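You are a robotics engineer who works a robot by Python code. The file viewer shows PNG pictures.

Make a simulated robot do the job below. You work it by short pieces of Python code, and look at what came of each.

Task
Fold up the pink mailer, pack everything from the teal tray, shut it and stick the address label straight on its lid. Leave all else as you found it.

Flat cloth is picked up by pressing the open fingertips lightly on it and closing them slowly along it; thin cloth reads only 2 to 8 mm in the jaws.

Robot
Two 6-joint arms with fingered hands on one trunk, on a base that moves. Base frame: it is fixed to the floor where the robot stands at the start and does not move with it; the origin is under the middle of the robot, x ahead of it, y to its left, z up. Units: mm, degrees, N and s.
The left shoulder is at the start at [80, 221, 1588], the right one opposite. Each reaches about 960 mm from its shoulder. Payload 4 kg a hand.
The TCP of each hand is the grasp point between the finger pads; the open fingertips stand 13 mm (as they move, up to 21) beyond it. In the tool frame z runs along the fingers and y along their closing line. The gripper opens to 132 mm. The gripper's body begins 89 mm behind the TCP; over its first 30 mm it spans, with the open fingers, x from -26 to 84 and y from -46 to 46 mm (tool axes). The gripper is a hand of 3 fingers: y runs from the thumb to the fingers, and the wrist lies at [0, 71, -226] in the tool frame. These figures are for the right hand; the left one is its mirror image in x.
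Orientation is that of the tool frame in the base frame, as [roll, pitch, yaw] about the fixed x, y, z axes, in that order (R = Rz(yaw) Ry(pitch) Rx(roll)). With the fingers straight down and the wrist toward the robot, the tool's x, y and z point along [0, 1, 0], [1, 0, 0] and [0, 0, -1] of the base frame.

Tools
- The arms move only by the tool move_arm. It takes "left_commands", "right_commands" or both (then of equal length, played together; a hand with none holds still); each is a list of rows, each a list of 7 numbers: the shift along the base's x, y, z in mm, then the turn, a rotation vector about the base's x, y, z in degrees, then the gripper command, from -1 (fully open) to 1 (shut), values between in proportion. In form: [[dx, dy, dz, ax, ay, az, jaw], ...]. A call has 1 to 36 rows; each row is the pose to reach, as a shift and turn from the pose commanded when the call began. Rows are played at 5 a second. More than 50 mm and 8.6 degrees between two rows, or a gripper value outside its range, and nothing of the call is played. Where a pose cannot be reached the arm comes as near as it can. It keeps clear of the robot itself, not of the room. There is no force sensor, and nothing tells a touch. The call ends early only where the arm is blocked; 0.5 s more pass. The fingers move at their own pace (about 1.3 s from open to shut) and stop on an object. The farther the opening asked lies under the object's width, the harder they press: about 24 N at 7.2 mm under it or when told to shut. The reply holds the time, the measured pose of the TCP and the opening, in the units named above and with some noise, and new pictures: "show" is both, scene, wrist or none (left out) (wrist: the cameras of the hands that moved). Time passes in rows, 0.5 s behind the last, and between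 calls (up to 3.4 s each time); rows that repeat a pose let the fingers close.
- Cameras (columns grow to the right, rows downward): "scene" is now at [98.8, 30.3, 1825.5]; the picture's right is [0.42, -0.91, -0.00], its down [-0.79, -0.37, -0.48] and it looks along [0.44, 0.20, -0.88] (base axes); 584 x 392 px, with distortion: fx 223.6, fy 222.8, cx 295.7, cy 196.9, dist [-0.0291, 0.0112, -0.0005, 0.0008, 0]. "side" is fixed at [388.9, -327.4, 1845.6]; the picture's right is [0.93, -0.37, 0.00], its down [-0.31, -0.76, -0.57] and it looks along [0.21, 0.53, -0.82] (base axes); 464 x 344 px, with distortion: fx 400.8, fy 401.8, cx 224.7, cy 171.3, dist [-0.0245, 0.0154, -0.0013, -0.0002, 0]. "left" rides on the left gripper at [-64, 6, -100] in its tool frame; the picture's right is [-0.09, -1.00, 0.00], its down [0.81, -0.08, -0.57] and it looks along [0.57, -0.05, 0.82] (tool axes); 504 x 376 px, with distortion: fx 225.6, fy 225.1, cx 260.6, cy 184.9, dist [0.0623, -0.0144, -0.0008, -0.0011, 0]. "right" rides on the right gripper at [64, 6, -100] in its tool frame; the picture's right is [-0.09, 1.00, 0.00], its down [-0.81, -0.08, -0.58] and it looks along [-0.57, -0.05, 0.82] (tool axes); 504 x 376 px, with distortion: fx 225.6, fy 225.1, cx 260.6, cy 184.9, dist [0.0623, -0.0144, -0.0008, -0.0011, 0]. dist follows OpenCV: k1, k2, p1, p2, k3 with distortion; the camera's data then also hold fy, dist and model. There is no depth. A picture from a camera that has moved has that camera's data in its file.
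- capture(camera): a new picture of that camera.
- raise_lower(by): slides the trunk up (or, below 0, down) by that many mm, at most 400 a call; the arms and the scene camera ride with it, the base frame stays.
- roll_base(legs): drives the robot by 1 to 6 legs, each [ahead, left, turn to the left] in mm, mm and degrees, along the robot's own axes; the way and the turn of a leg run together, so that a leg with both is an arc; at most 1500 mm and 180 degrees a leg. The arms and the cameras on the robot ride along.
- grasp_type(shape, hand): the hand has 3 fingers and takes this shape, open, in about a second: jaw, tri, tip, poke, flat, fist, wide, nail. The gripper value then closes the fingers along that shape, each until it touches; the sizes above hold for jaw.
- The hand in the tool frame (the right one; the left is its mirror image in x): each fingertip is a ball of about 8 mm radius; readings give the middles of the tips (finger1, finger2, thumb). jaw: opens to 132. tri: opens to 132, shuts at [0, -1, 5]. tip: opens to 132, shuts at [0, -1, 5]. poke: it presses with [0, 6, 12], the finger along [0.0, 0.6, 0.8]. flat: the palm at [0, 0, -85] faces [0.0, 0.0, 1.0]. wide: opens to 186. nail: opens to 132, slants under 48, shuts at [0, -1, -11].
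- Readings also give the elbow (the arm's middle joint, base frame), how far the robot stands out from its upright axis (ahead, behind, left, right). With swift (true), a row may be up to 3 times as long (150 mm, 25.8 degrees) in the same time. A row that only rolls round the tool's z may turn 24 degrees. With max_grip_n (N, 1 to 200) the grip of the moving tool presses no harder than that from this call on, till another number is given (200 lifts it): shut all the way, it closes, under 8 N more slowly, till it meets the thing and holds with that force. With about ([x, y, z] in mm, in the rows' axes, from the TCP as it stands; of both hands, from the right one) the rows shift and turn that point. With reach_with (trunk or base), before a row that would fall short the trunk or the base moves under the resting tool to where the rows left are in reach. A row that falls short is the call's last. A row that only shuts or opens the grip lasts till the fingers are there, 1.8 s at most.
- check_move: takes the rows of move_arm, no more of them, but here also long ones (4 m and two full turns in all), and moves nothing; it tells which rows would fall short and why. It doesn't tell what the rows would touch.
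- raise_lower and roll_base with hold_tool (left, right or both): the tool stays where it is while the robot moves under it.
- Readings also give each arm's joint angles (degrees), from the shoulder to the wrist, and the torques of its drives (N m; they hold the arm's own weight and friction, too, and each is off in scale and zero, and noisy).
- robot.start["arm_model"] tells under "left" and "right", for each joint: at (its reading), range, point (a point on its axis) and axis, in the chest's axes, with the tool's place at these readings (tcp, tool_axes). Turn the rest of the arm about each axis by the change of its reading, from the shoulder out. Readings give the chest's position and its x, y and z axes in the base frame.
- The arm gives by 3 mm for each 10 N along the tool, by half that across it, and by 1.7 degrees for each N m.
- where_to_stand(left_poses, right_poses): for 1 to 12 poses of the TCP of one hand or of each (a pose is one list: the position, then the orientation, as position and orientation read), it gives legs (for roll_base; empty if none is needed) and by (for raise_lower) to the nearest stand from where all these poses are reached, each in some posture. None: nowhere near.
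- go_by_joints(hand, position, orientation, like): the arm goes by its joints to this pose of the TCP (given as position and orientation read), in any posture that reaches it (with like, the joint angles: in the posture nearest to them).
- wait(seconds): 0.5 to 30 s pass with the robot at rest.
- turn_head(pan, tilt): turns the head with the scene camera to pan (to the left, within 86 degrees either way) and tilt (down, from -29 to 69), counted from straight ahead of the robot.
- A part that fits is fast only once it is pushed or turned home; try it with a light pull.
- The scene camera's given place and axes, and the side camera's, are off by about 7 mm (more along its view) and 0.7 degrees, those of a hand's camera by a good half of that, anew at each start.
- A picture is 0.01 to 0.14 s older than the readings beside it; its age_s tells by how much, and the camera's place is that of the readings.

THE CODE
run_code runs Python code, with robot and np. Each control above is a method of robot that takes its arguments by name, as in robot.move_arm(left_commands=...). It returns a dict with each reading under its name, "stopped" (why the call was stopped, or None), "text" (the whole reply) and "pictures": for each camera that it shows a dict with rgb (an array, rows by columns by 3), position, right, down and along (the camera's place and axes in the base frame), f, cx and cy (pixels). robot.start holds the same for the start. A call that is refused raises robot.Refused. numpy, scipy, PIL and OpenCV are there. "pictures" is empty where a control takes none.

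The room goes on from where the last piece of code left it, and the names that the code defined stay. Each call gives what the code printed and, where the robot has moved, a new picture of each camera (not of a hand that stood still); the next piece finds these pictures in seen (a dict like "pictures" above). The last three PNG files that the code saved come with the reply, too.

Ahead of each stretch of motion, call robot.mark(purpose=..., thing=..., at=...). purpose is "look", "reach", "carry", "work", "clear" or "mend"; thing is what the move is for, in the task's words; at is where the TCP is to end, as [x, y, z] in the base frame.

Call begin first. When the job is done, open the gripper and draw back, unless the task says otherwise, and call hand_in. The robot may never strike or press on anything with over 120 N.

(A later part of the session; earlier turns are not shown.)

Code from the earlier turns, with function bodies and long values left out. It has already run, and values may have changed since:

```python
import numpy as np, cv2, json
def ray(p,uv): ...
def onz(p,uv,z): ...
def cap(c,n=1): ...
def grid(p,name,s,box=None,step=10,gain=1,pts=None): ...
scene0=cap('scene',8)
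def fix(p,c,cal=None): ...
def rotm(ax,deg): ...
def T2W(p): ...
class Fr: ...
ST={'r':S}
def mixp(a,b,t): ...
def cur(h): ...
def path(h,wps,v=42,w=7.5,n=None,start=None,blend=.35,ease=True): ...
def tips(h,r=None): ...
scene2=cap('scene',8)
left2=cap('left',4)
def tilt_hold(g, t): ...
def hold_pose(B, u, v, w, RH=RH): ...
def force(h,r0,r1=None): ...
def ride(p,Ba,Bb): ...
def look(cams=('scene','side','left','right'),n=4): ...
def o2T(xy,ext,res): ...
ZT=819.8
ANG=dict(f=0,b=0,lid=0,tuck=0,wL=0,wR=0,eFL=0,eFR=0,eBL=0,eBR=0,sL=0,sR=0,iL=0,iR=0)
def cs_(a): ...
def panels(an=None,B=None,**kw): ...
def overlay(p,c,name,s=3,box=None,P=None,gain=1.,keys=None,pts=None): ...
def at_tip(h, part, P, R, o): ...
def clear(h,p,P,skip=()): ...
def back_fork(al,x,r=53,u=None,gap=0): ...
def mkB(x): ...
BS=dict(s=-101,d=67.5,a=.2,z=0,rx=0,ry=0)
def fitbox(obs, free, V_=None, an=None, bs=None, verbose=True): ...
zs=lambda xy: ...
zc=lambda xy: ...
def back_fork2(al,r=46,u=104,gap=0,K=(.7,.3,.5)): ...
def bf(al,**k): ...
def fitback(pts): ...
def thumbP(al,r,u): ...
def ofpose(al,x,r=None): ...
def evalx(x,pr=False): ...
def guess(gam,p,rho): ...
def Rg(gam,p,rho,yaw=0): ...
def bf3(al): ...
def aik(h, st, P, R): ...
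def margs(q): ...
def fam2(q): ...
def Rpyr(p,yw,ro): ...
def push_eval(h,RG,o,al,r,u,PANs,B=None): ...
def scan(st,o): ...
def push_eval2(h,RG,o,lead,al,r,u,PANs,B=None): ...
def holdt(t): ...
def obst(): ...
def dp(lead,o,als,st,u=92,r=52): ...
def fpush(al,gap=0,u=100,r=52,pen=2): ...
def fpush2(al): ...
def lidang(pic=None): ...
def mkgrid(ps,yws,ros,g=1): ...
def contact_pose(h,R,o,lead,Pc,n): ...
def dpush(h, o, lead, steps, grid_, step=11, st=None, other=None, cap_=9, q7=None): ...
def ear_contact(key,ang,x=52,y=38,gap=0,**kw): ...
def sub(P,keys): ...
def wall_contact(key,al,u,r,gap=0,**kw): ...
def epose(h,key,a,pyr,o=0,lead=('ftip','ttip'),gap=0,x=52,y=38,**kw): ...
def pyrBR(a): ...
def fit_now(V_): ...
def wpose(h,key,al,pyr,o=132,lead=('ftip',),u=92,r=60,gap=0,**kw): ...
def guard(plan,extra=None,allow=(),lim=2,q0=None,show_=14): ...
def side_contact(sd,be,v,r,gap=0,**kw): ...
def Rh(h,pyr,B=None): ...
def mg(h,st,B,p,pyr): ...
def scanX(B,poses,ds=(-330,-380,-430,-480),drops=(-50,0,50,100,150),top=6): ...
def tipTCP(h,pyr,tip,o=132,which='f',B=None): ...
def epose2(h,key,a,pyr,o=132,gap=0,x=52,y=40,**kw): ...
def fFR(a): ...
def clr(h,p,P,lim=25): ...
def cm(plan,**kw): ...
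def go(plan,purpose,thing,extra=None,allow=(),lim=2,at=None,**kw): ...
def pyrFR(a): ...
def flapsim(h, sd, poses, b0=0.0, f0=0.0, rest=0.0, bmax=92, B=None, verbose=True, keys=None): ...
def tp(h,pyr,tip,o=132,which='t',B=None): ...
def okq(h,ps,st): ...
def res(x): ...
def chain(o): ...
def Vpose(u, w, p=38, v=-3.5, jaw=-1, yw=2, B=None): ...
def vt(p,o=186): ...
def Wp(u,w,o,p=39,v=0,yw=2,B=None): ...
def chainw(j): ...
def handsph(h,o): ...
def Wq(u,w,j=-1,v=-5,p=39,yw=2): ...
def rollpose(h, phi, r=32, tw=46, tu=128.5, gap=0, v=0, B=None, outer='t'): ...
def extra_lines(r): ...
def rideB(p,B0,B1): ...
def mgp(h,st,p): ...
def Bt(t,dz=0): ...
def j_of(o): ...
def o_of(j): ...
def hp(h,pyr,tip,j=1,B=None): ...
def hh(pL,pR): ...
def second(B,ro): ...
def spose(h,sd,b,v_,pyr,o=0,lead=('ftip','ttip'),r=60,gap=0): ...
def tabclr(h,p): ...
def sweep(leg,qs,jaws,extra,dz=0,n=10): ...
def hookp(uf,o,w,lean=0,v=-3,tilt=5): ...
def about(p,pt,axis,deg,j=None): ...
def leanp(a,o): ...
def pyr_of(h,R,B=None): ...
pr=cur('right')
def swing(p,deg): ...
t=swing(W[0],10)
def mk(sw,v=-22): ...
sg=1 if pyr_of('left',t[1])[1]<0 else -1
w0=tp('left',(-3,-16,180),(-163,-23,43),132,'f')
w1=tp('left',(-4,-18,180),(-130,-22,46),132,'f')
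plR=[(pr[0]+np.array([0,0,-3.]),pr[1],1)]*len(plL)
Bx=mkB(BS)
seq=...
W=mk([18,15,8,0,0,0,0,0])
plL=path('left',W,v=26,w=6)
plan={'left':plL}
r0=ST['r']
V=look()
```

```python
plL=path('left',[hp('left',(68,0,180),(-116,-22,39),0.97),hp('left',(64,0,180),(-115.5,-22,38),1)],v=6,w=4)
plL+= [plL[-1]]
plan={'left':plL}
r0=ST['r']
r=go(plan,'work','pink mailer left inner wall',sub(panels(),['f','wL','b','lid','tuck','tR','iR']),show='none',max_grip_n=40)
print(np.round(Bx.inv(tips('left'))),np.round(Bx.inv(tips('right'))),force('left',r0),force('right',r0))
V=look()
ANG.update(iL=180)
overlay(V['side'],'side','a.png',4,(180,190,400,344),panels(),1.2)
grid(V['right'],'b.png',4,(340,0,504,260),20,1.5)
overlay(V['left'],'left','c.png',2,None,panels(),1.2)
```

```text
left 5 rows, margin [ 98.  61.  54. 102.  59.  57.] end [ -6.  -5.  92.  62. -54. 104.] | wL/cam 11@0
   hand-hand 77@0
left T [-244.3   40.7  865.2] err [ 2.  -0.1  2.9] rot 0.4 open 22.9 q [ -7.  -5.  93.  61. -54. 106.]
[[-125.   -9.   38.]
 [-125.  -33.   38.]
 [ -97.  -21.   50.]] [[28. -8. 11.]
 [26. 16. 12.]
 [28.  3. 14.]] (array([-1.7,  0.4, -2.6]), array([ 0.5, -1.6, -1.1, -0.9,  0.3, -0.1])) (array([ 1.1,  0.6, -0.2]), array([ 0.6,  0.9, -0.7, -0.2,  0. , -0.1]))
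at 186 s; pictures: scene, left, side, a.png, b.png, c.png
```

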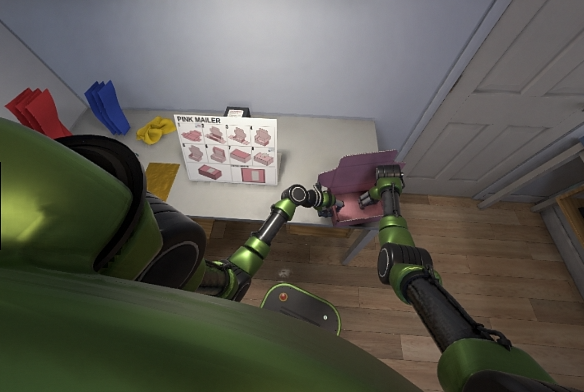

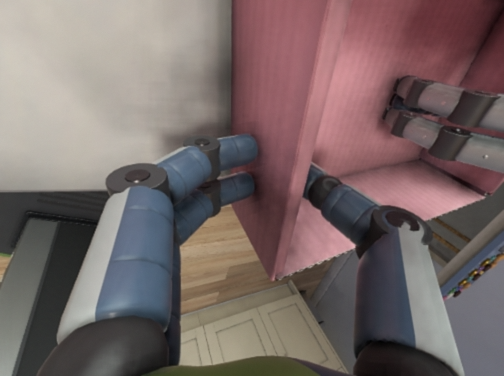

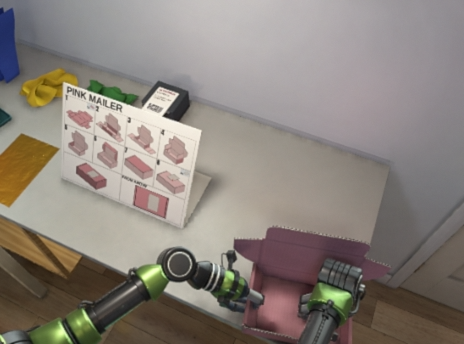

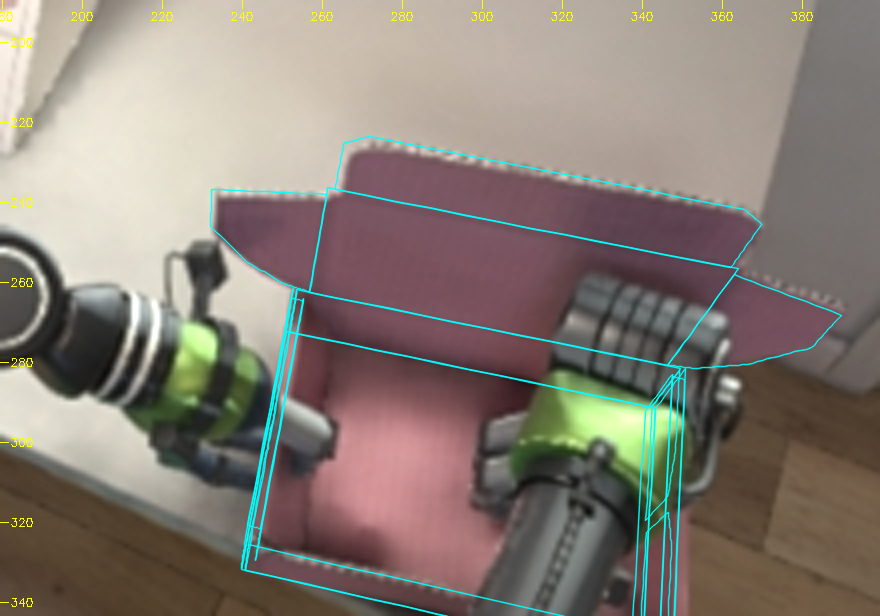

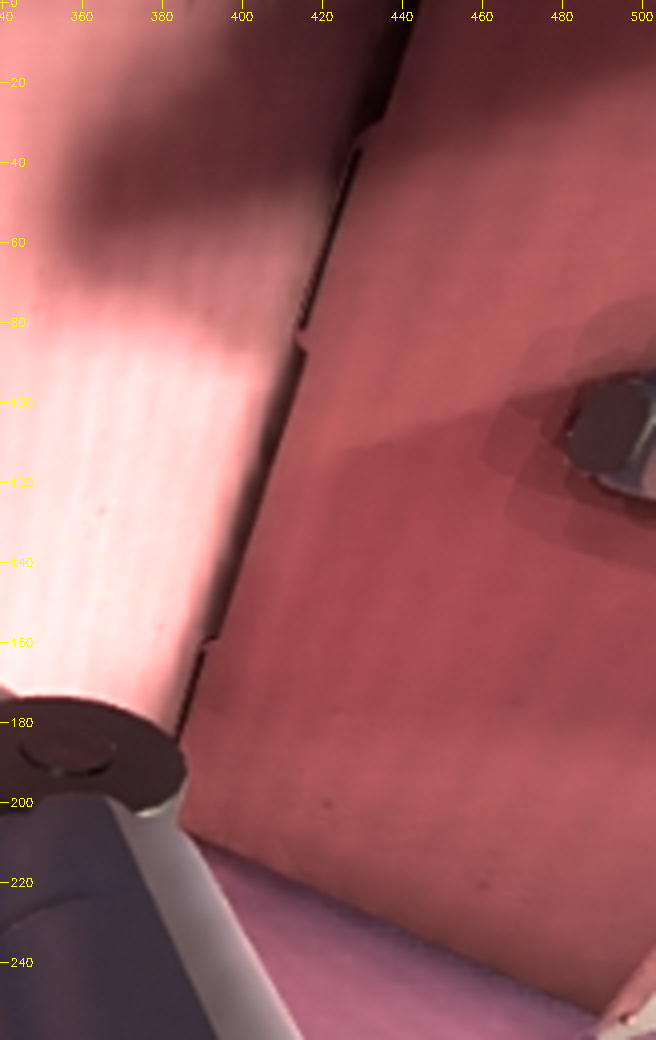

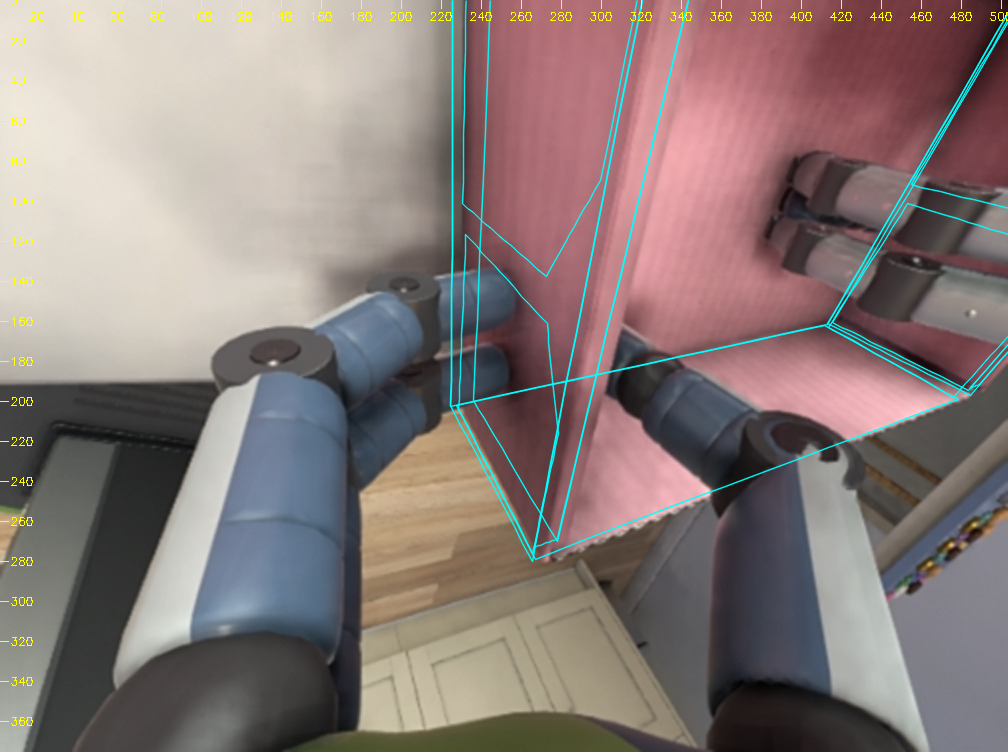

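```python
q=fix(V['right'],'right')
for uv in [(414,82),(428,36),(390,161),(384,183),(440,82),(462,25),(415,149),(404,180)]:
    print(uv,np.round(Bx.inv(onz(q,[uv],ZT+2)[0]),1), np.round(Bx.inv(onz(q,[uv],ZT+5)[0]),1))
grid(V['left'],'a.png',4,(200,0,420,300),20,1.3)
print(ST['r']['text'][:1800])
```

```text
(414, 82) [-85.4 -29.3   2. ] [-81.1 -30.3   5. ]
(428, 36) [-84.5 -53.2   2. ] [-80.3 -53.5   5. ]
(390, 161) [-87.  28.   2.] [-82.7  25.3   5. ]
(384, 183) [-88.2  49.4   2. ] [-83.8  46.1   5. ]
(440, 82) [-111.   -25.6    2. ] [-105.9  -26.7    5. ]
(462, 25) [-110.9  -56.3    2. ] [-105.8  -56.6    5. ]
(415, 149) [-111.9   24.     2. ] [-106.9   21.4    5. ]
(404, 180) [-112.9   54.3    2. ] [-107.8   50.9    5. ]
t: 185.8
left_position: [553.6, -78.5, 865.2]
left_orientation: [-154.4, 0.1, -124.6]
left_opening: 22.9
left_shape: jaw
left_fingertips: [[-12.1, 11.4, 2.5], [12.1, 11.6, 2.5], [-0.1, -19.1, 3.6]]
left_joint angles: [-7.1, -5.2, 0.0, 92.9, 61.2, -53.6, 106.0]
left_joint torques: [1.51, 3.66, 0.32, 3.34, -0.84, -0.28, -0.28]
left_elbow: [95.3, -84.4, 1089.8]
right_position: [687.0, -141.4, 833.0]
right_orientation: [156.0, 0.2, -122.9]
right_opening: 0.0
right_shape: jaw
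right_fingertips: [[11.3, 1.2, 3.0], [-12.6, 2.1, 2.7], [0.2, 1.2, -0.2]]
right_joint angles: [-13.7, 30.1, 0.0, 50.6, -15.6, -75.4, -106.7]
right_joint torques: [-1.93, 14.64, 1.96, 1.81, -0.32, -0.32, -0.18]
right_elbow: [444.8, -359.6, 1165.8]
left joints allow a turn about the tool's z of: [310.0, -40.0]
trunk travel left (down, up): [-720.0, 120.0]
robot x, y, heading: [107.4, -316.1, 23.3]
stands out: [678.0, 290.0, 300.0, 308.0]
chest position: [106.2, -318.9, 1467.9]
chest axes: [[0.918, 0.3965, -0.0008], [-0.3965, 0.918, 0.0003], [0.0008, 0.0, 1.0]]
head pan, tilt: [24.9, 61.0]
at 186 s; pictures: a.png
```

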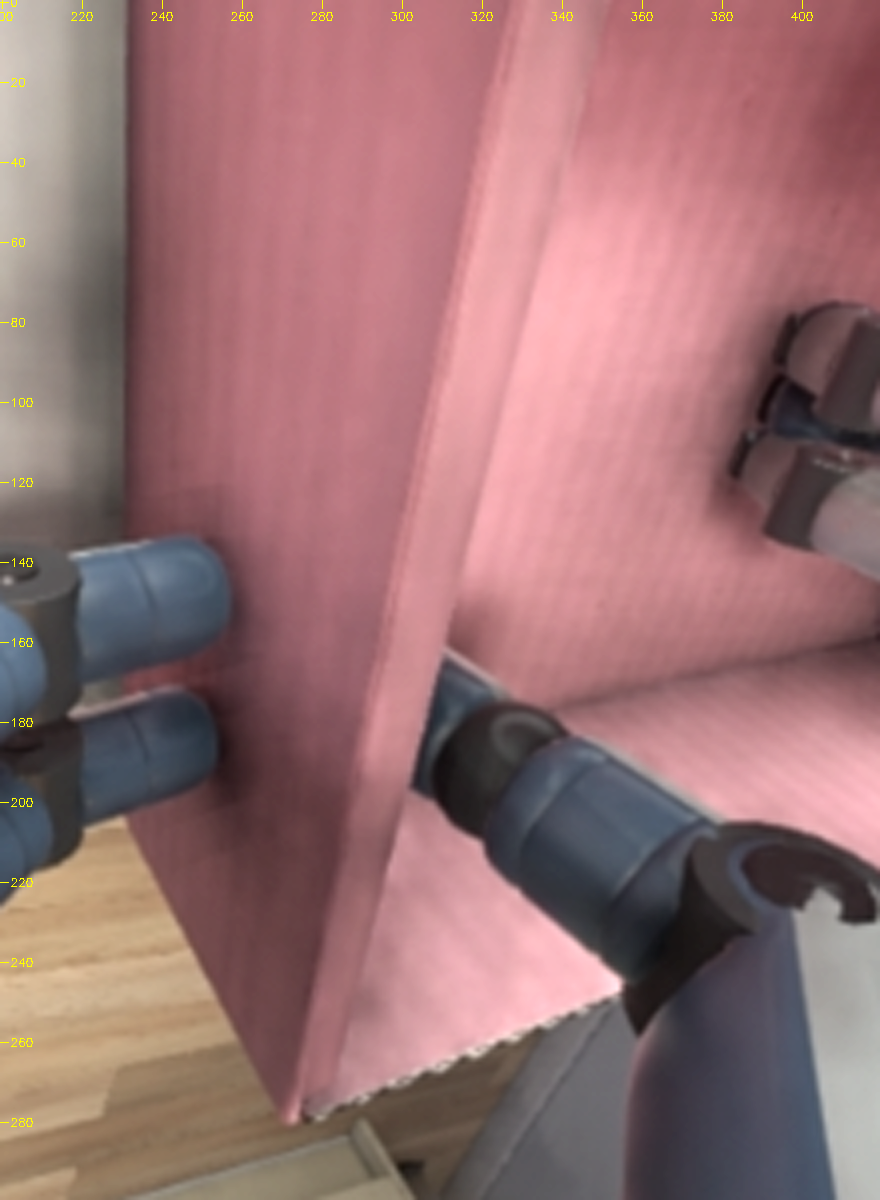

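```python
BS['s']+=3*np.cos(np.radians(BS['a'])); BS['d']+=3*np.sin(np.radians(BS['a'])); Bx=mkB(BS)
w1=tp('left',(68,0,180),(-126.5,-22,40),24,'f')
w2=tp('left',(86,0,180),(-126.5,-22,37),22,'f')
w3=hp('left',(86,0,180),(-116,-22,39),1)
plL=path('left',[w1,w2],v=12,w=6.5)+[mixp(w2,w3,.6),w3,w3]
plan={'left':plL}
for p in plL: print(np.round(Bx.inv(p[0])),pyr_of('left',p[1]),round(o_of(p[2])))
r0=ST['r']
r=go(plan,'mend','pink mailer left inner wall',sub(panels(),['f','wL','b','lid','tuck','tR','iR']),show='none')
print(np.round(Bx.inv(tips('left'))),np.round(Bx.inv(tips('right'))),force('left',r0),force('right',r0))
V=look()
overlay(V['side'],'side','a.png',4,(180,190,400,344),panels(),1.2)
grid(V['right'],'b.png',4,(340,0,504,260),20,1.5)
overlay(V['left'],'left','c.png',2,None,panels(),1.2)
```

```text
[-117.  -22.   46.] [65.5  0. ] 9
[-110.  -22.   51.] [69.4 -0. ] 22
[-109.  -22.   49.] [74.8  0. ] 23
[-108.  -22.   46.] [80.1  0. ] 23
[-108.  -22.   44.] [84.1  0. ] 22
[-108.  -22.   43.] [86.  0.] 22
[-113.  -22.   44.] [86. -0.] 9
[-116.  -22.   44.] [86. -0.] 0
[-116.  -22.   44.] [86. -0.] 0
left 9 rows, margin [ 91.  62.  54. 104.  52.  41.] end [-15.   3.  92.  32. -63. 131.] | lid/cam 13@5, wL/cam 11@3
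   hand-hand 51@5
left T [-237.9   42.4  864.1] err [ 4.1 -1.   0.3] rot 0.5 open 22.6 q [-16.   2.  92.  32. -62. 131.]
[[-127.   -9.   39.]
 [-127.  -33.   39.]
 [ -97.  -20.   44.]] [[25. -8. 11.]
 [23. 16. 12.]
 [26.  3. 14.]] (array([ 1. , -1.5,  9.2]), array([-0.7,  4.5,  3.1,  1.1, -0.7,  0.2])) (array([ 0.4,  0.6, -1.8]), array([ 0.2, -1.1,  0.5, -0.1,  0.3,  0.2]))
at 188 s; pictures: scene, left, side, a.png, b.png, c.png
```

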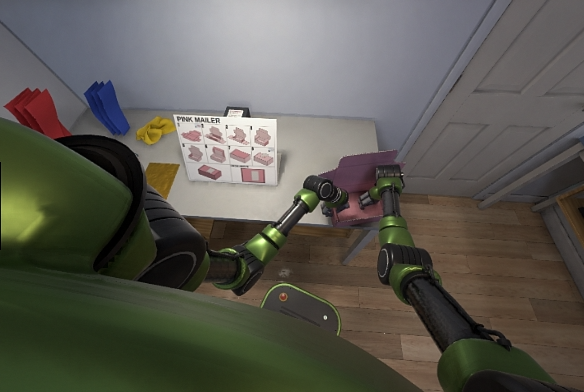

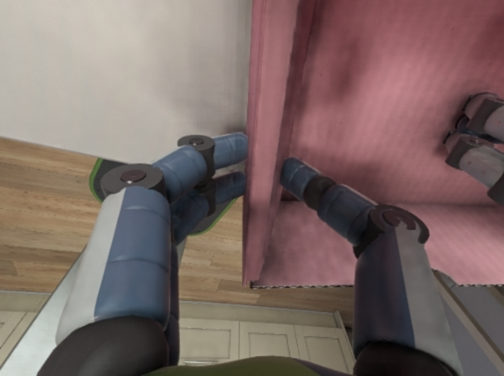

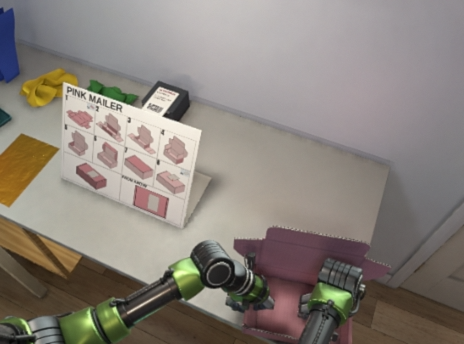

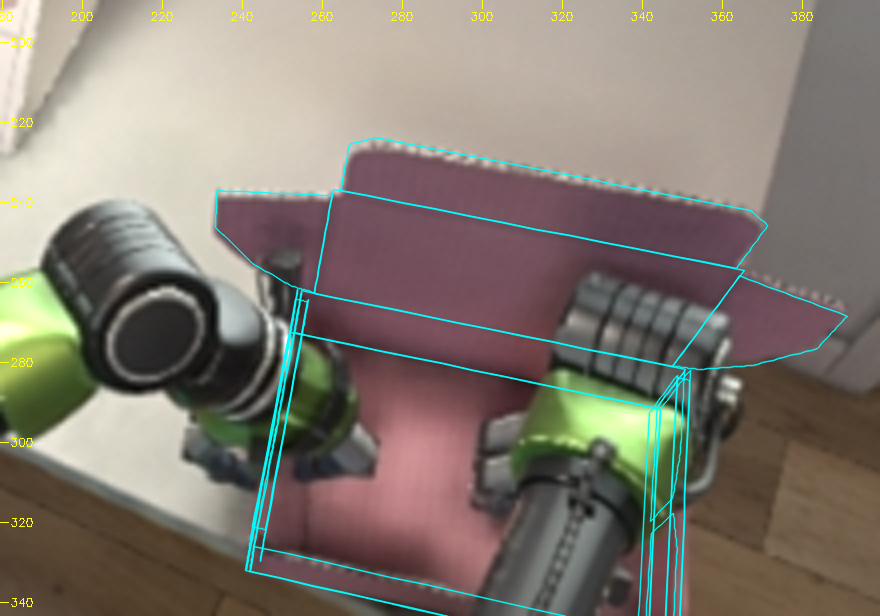

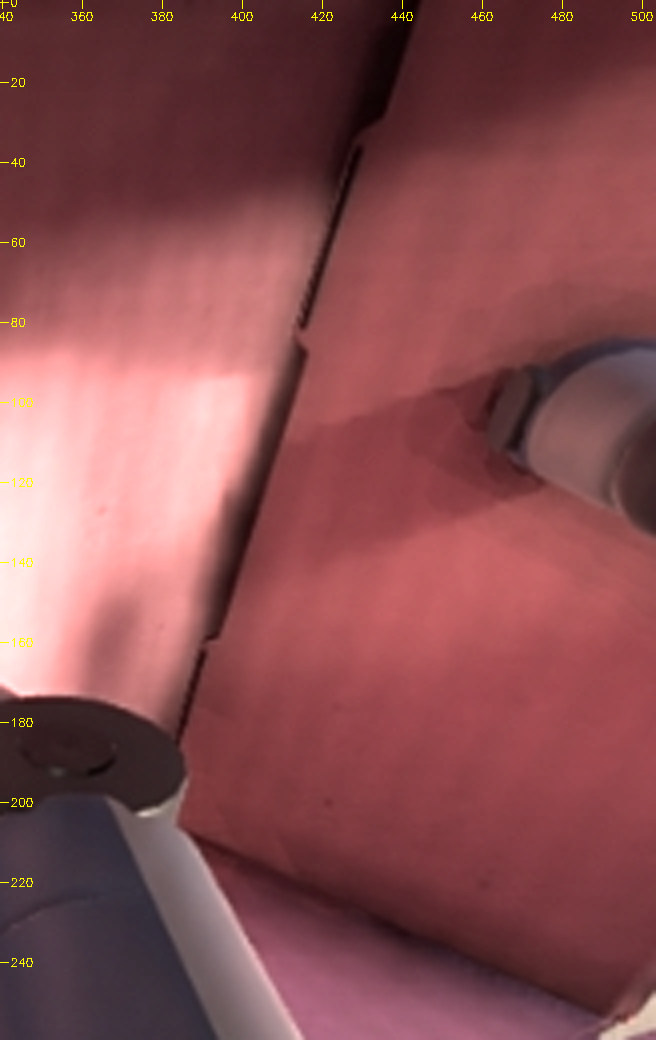

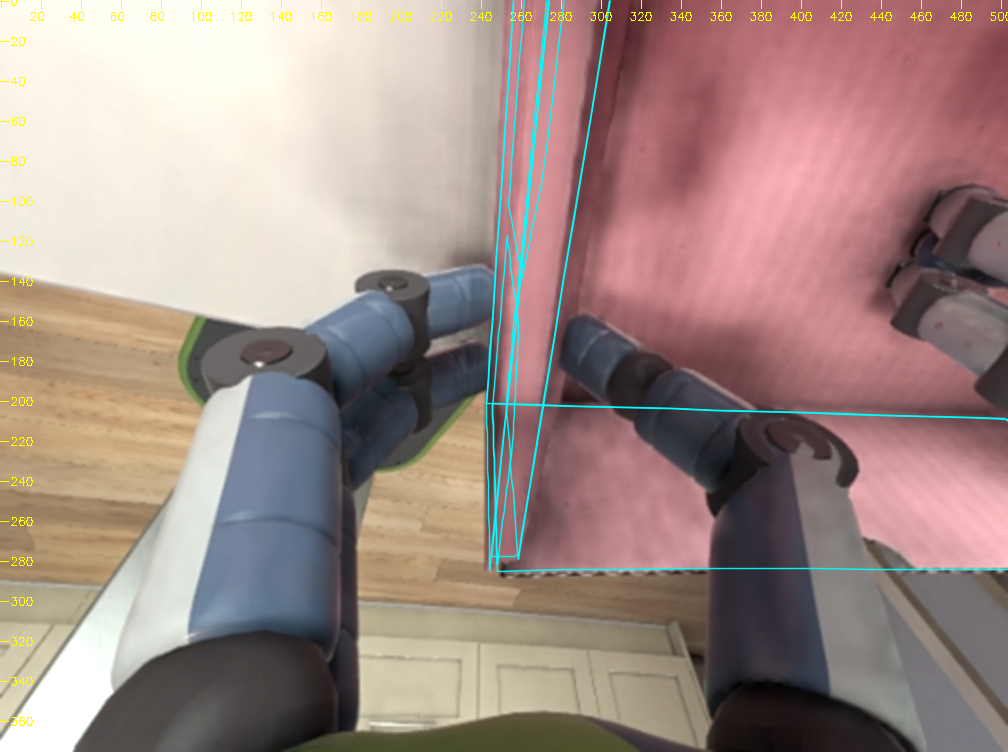

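```python
V=look(n=8)
grid(V['left'],'a.png',4,(210,0,370,300),10,1.6)
grid(V['side'],'b.png',10,(225,245,300,344),5,1.3)
grid(V['scene'],'c.png',14,(315,180,370,232),5,1.5)
```

```text
at 188 s; pictures: a.png, b.png, c.png
```

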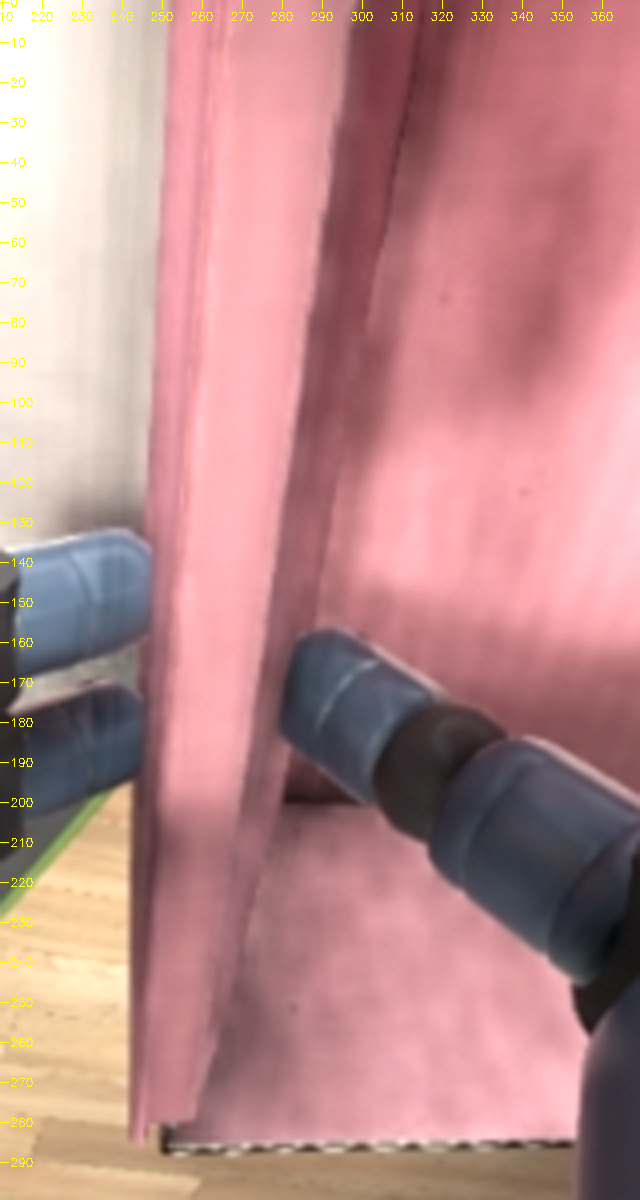

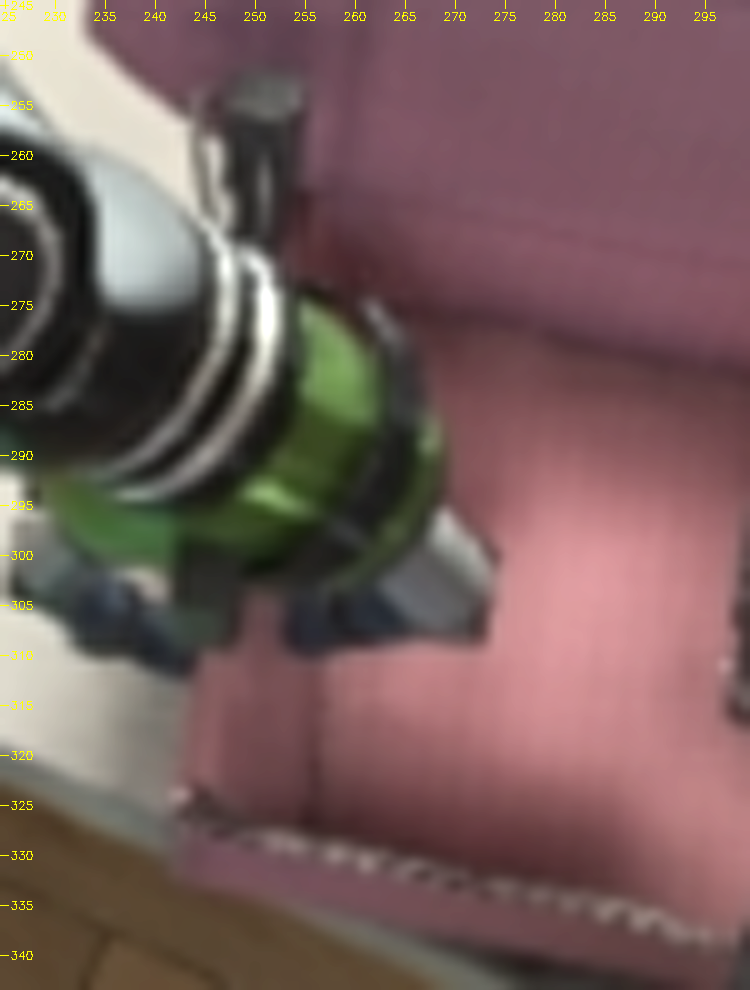

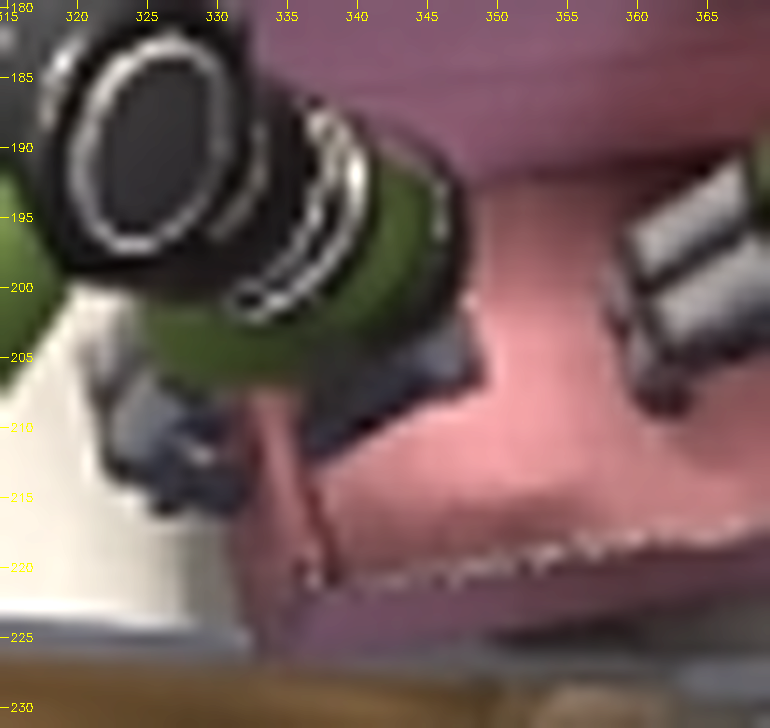

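```python
def line_in_uw(c,uvs):
    q=fix(V[c],c); o=Bx.inv(q['position']); ds=[Bx.R.T@ray(q,uv)[0] for uv in uvs]
    return o,ds
def at_w(c,uvs,ws):
    o,ds=line_in_uw(c,uvs)
    for uv,d in zip(uvs,ds): print(c,uv,[tuple(np.round((o+d*(w-o[2])/d[2]),1).tolist()) for w in ws])
print(line_in_uw('left',[])[0],line_in_uw('right',[])[0])
at_w('left',[(314.5,0),(304,62),(296,112),(281,195)],[2,6,10,15])
at_w('right',[(416,87),(395,158),(414,82),(428,36)],[2,6,10,15])
at_w('side',[(256.5,312),(255,327)],[2,6,10,15])
print('crease2');at_w('left',[(297,0),(285,100),(271,200),(258,280)],[68,72,76])
print('crease1');at_w('left',[(265,0),(258,100),(250,200),(247,280)],[68,72,76])
print('outer foot');at_w('left',[(252,0),(248,100),(243,200)],[0])
print('front corner');at_w('left',[(250.5,287),(243.5,286)],[73,75])
print('front/base'); at_w('left',[(282,200),(300,200.5)],[2])
```

```text
[-129.1   42.8  147.2] [ 63.9 -64.9 107.7]
left (314.5, 0) [(-91.6, 54.1, 2.0), (-92.7, 53.8, 6.0), (-93.7, 53.5, 10.0), (-95.0, 53.1, 15.0)]
left (304, 62) [(-91.0, 27.7, 2.0), (-92.1, 28.1, 6.0), (-93.1, 28.5, 10.0), (-94.4, 29.0, 15.0)]
left (296, 112) [(-90.1, -0.4, 2.0), (-91.1, 0.8, 6.0), (-92.2, 1.9, 10.0), (-93.5, 3.4, 15.0)]
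left (281, 195) [(-89.4, -68.7, 2.0), (-90.5, -65.7, 6.0), (-91.5, -62.6, 10.0), (-92.9, -58.7, 15.0)]
right (416, 87) [(-92.0, -25.8, 2.0), (-86.1, -27.3, 6.0), (-80.2, -28.8, 10.0), (-72.8, -30.7, 15.0)]
right (395, 158) [(-94.7, 26.6, 2.0), (-88.7, 23.1, 6.0), (-82.7, 19.6, 10.0), (-75.2, 15.3, 15.0)]
right (414, 82) [(-88.6, -29.3, 2.0), (-82.8, -30.6, 6.0), (-77.0, -32.0, 10.0), (-69.8, -33.7, 15.0)]
right (428, 36) [(-87.7, -53.2, 2.0), (-82.0, -53.7, 6.0), (-76.3, -54.1, 10.0), (-69.1, -54.7, 15.0)]
side (256.5, 312) [(-92.0, -21.6, 2.0), (-92.1, -22.8, 6.0), (-92.1, -24.0, 10.0), (-92.2, -25.4, 15.0)]
side (255, 327) [(-89.4, -58.0, 2.0), (-89.4, -59.0, 6.0), (-89.5, -60.0, 10.0), (-89.6, -61.3, 15.0)]
crease2
left (297, 0) [(-113.4, 48.5, 68.0), (-114.2, 48.2, 72.0), (-115.0, 47.9, 76.0)]
left (285, 100) [(-112.4, 22.9, 68.0), (-113.2, 23.9, 72.0), (-114.1, 24.9, 76.0)]
left (271, 200) [(-111.6, -21.1, 68.0), (-112.5, -17.9, 72.0), (-113.3, -14.7, 76.0)]
left (258, 280) [(-111.6, -83.9, 68.0), (-112.5, -77.5, 72.0), (-113.4, -71.1, 76.0)]
crease1
left (265, 0) [(-122.0, 47.6, 68.0), (-122.4, 47.4, 72.0), (-122.7, 47.2, 76.0)]
left (258, 100) [(-121.6, 22.2, 68.0), (-122.0, 23.2, 72.0), (-122.3, 24.3, 76.0)]
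left (250, 200) [(-121.2, -21.4, 68.0), (-121.6, -18.2, 72.0), (-122.0, -15.0, 76.0)]
left (247, 280) [(-118.3, -83.7, 68.0), (-118.9, -77.3, 72.0), (-119.4, -70.9, 76.0)]
outer foot
left (252, 0) [(-122.4, 51.1, 0.0)]
left (248, 100) [(-121.4, 4.0, 0.0)]
left (243, 200) [(-120.2, -76.8, 0.0)]
front corner
left (250.5, 287) [(-116.5, -82.7, 73.0), (-116.8, -79.4, 75.0)]
left (243.5, 286) [(-120.6, -81.6, 73.0), (-120.9, -78.2, 75.0)]
front/base
left (282, 200) [(-87.7, -74.0, 2.0)]
left (300, 200.5) [(-72.2, -74.0, 2.0)]
at 188 s; pictures: none, as the robot has not moved
```

```python
w1=tp('left',(88,0,180),(-128.5,-22,37),34,'f')
w2=tp('left',(88,0,180),(-128.5,-22,21),36,'f')
w3=hp('left',(88,0,180),(-116,-22,22),1)
plL=[mixp(cur('left'),w1,.6),w1,mixp(w1,w2,.6),w2,mixp(w2,w3,.5),w3,w3,w3]
plan={'left':plL}
for p in plL: print(np.round(Bx.inv(p[0])),pyr_of('left',p[1]),round(o_of(p[2])))
r0=ST['r']
r=go(plan,'mend','pink mailer left inner wall',sub(panels(),['f','wL','b','lid','tuck','tR','iR','tL']),show='none',max_grip_n=60)
print(np.round(Bx.inv(tips('left'))),np.round(Bx.inv(tips('right'))),force('left',r0),force('right',r0))
V=look()
overlay(V['side'],'side','a.png',4,(180,190,400,344),panels(),1.2)
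grid(V['right'],'b.png',4,(340,0,504,260),20,1.5)
overlay(V['left'],'left','c.png',2,None,panels(),1.2)
```

```text
[-109.  -22.   43.] [87.2 -0. ] 20
[-103.  -22.   43.] [88.  0.] 34
[-103.  -22.   33.] [88.  0.] 35
[-102.  -22.   27.] [88.  0.] 36
[-109.  -22.   27.] [88.  0.] 18
[-116.  -22.   27.] [88.  0.] 0
[-116.  -22.   27.] [88.  0.] 0
[-116.  -22.   27.] [88.  0.] 0
left 8 rows, margin [ 89.  70.  57. 133.  52.  39.] end [-16.   4.  88.  31. -62. 131.] | lid/cam 11@2, table/ftip 13@3, wL/cam 11@0
   hand-hand 40@3
left T [-239.6   42.4  845.6] err [ 2.7  0.3 -1.2] rot 0.3 open 19.1 q [-17.   3.  89.  30. -62. 132.]
[[-128.   -8.   22.]
 [-126.  -32.   23.]
 [-105.  -20.   26.]] [[24. -8. 11.]
 [23. 16. 12.]
 [25.  3. 14.]] (array([ 4.5,  2.3, -2.4]), array([-0.7,  1.9,  0. ,  0.6,  0.6, -0. ])) (array([-1. ,  0.9,  0.1]), array([-0.6,  0.9, -0.3,  0.2,  0. ,  0.1]))
at 190 s; pictures: scene, left, side, a.png, b.png, c.png
```

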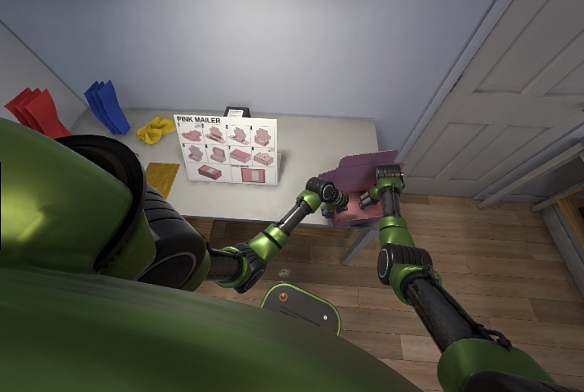

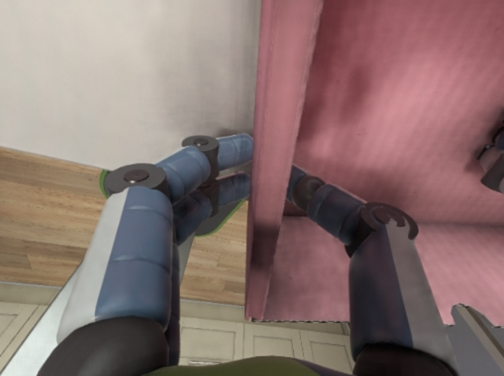

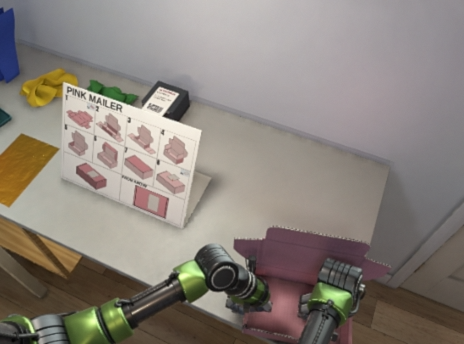

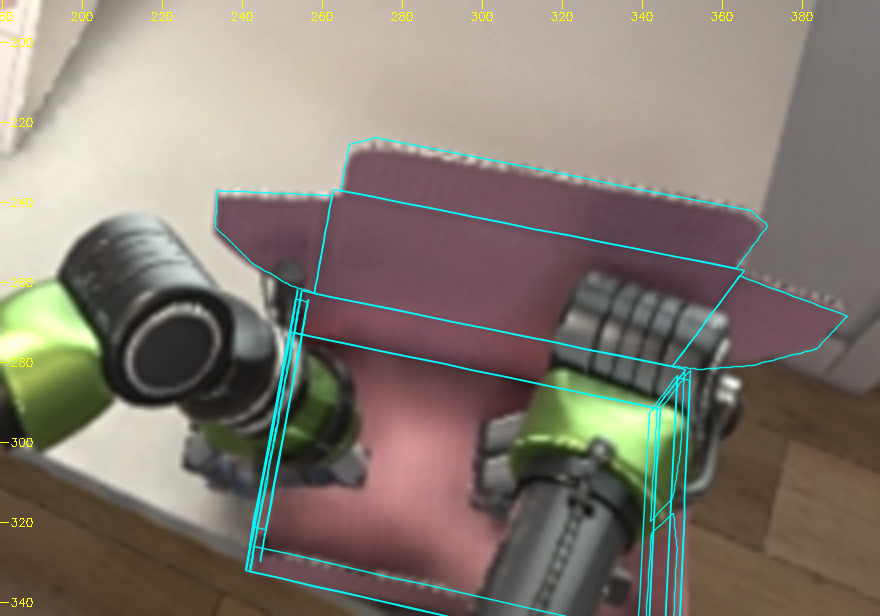

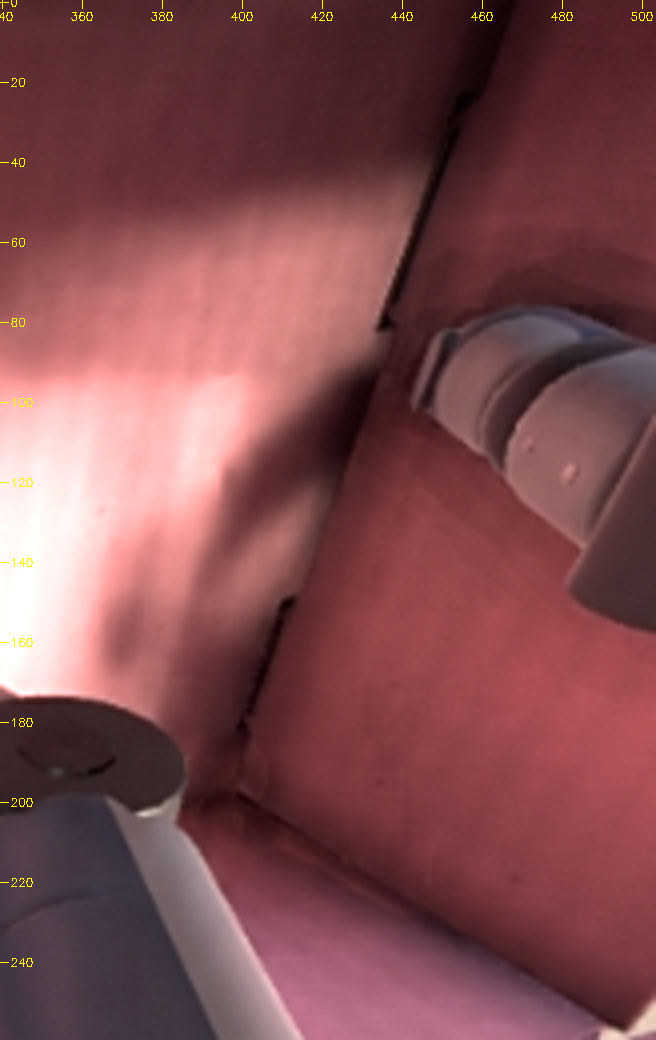

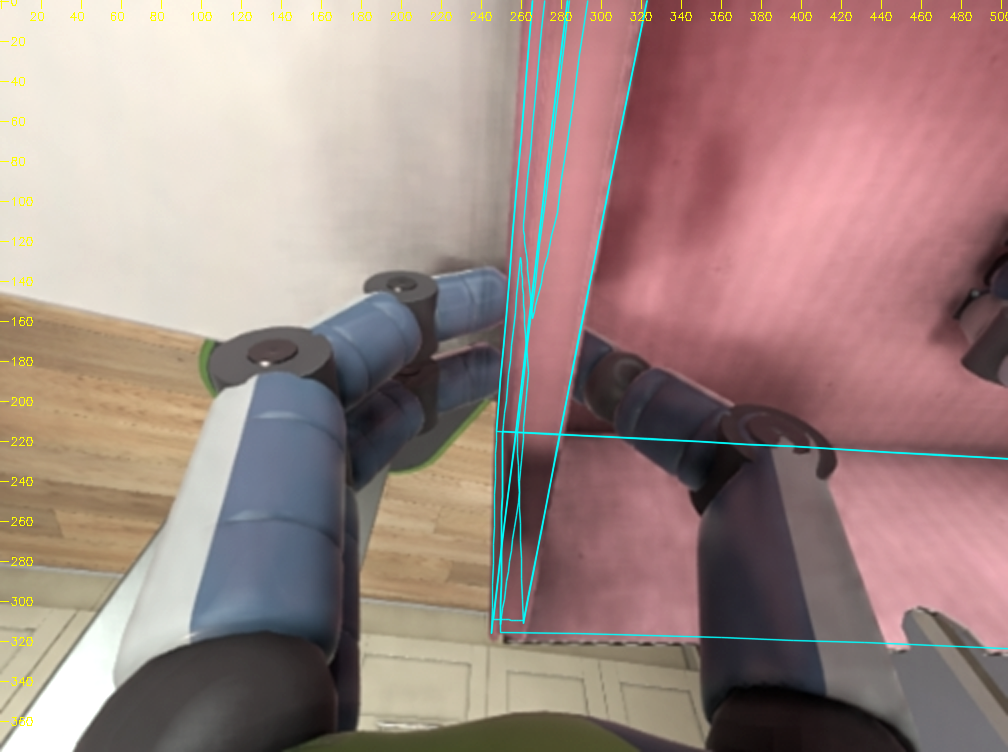

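```python
V['right']=cap('right',12)
grid(V['right'],'a.png',10,(415,10,480,100),5,2.6)
grid(V['right'],'b.png',10,(380,125,440,210),5,2.2)
```

```text
at 190 s; pictures: a.png, b.png
```

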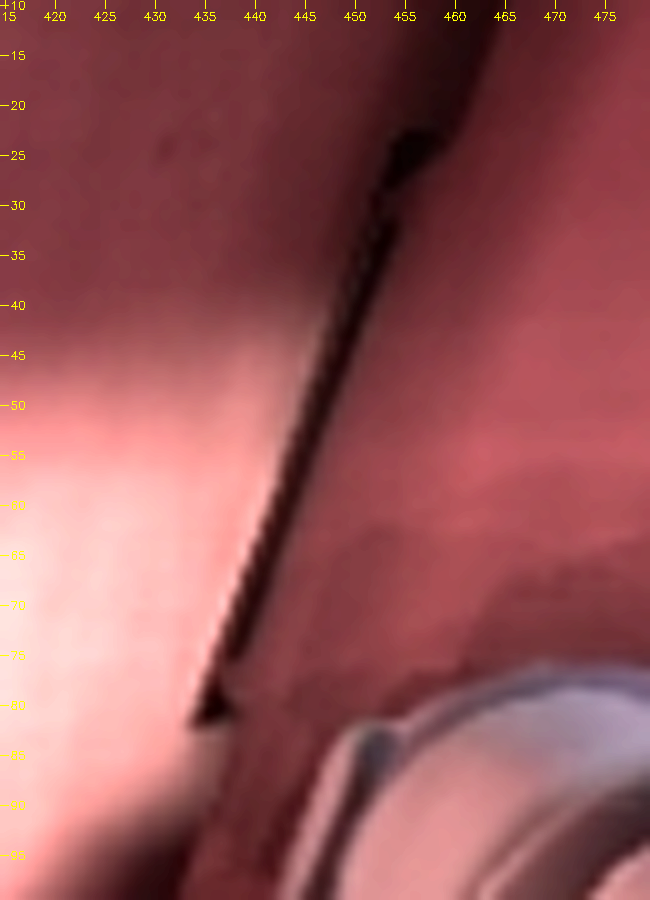

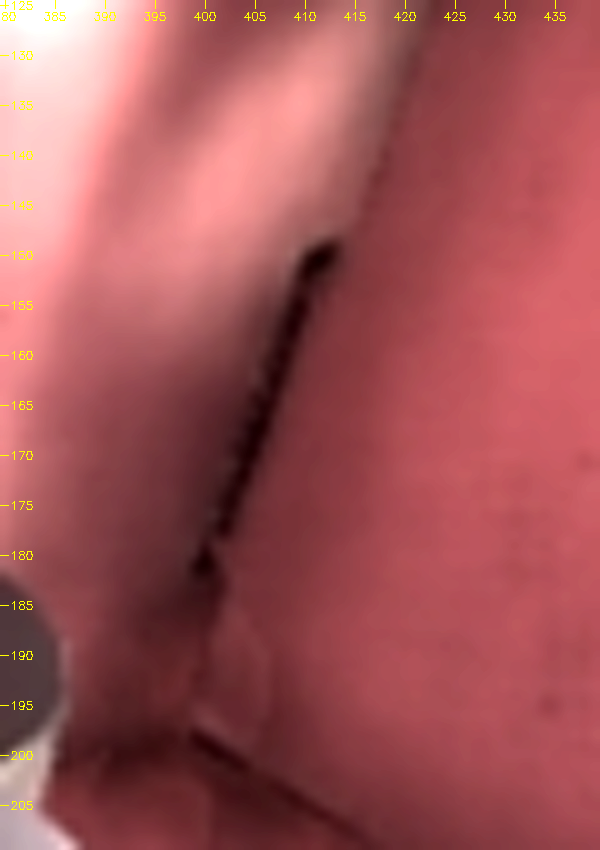

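```python
names=[k for k,v in globals().items() if isinstance(v,dict) and ('rgb' in v or any(isinstance(x,dict) and 'rgb' in x for x in v.values()))]
print(names)
for k in names:
    v=globals()[k]
    items=[(k,v)] if 'rgb' in v else [(k+'.'+c,x) for c,x in v.items() if isinstance(x,dict) and 'rgb' in x]
    for n,p in items:
        try:
            c=T2W([-1400,190,ZT]); d=(c-np.array(p['position'])); z=d@np.array(p['along']); x=d@np.array(p['right'])/z*p['f']+p['cx']; y=d@np.array(p['down'])/z*p['f']+p['cy']
            if z>0 and 0<x<p['rgb'].shape[1] and 0<y<p['rgb'].shape[0]: print(n,p['rgb'].shape,round(x),round(y),round(z))
        except Exception as e: print(n,e)
```

```text
['seen', 'side0', 'scene0', 'left0', 'right0', 'sc', 'sd', 'q', 'tc', 'tl', 'left1', 'scene1', 'side1', 'scene2', 'side2', 'left2', 'right2', 'left3', 'scene3', 'side3', 'V', 'tcR', 'V1', 'Vb', 'Vc', 'V2', 'VR1', 'VP']
seen.scene (392, 584, 3) 93 173 1078
scene0 (392, 584, 3) 95 283 949
sc (392, 584, 3) 94 279 953
tc (376, 504, 3) 500 65 820
scene1 (392, 584, 3) 95 282 950
scene2 (392, 584, 3) 163 89 1334
left2 (376, 504, 3) 350 238 1084
scene3 (392, 584, 3) 163 89 1333
V.scene (392, 584, 3) 93 173 1078
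tcR (376, 504, 3) 500 65 820
V1.scene (392, 584, 3) 164 89 1335
V1.right (376, 504, 3) 150 4 1068
Vb.scene (392, 584, 3) 163 89 1335
Vb.right (376, 504, 3) 266 60 1322
Vc.scene (392, 584, 3) 163 89 1335
Vc.right (376, 504, 3) 265 50 1297
V2.scene (392, 584, 3) 163 89 1335
VR1.scene (392, 584, 3) 163 89 1335
VR1.right (376, 504, 3) 300 16 1209
VP.scene (392, 584, 3) 169 100 1397
at 190 s; pictures: none, as the robot has not moved
```

```python
grid(scene0,'a.png',9,(40,225,150,335),10,1.2)
grid(scene2,'b.png',12,(125,55,205,125),10,1.2)
grid(left2,'c.png',9,(300,190,400,290),10,1.2)
```

```text
at 190 s; pictures: a.png, b.png, c.png
```

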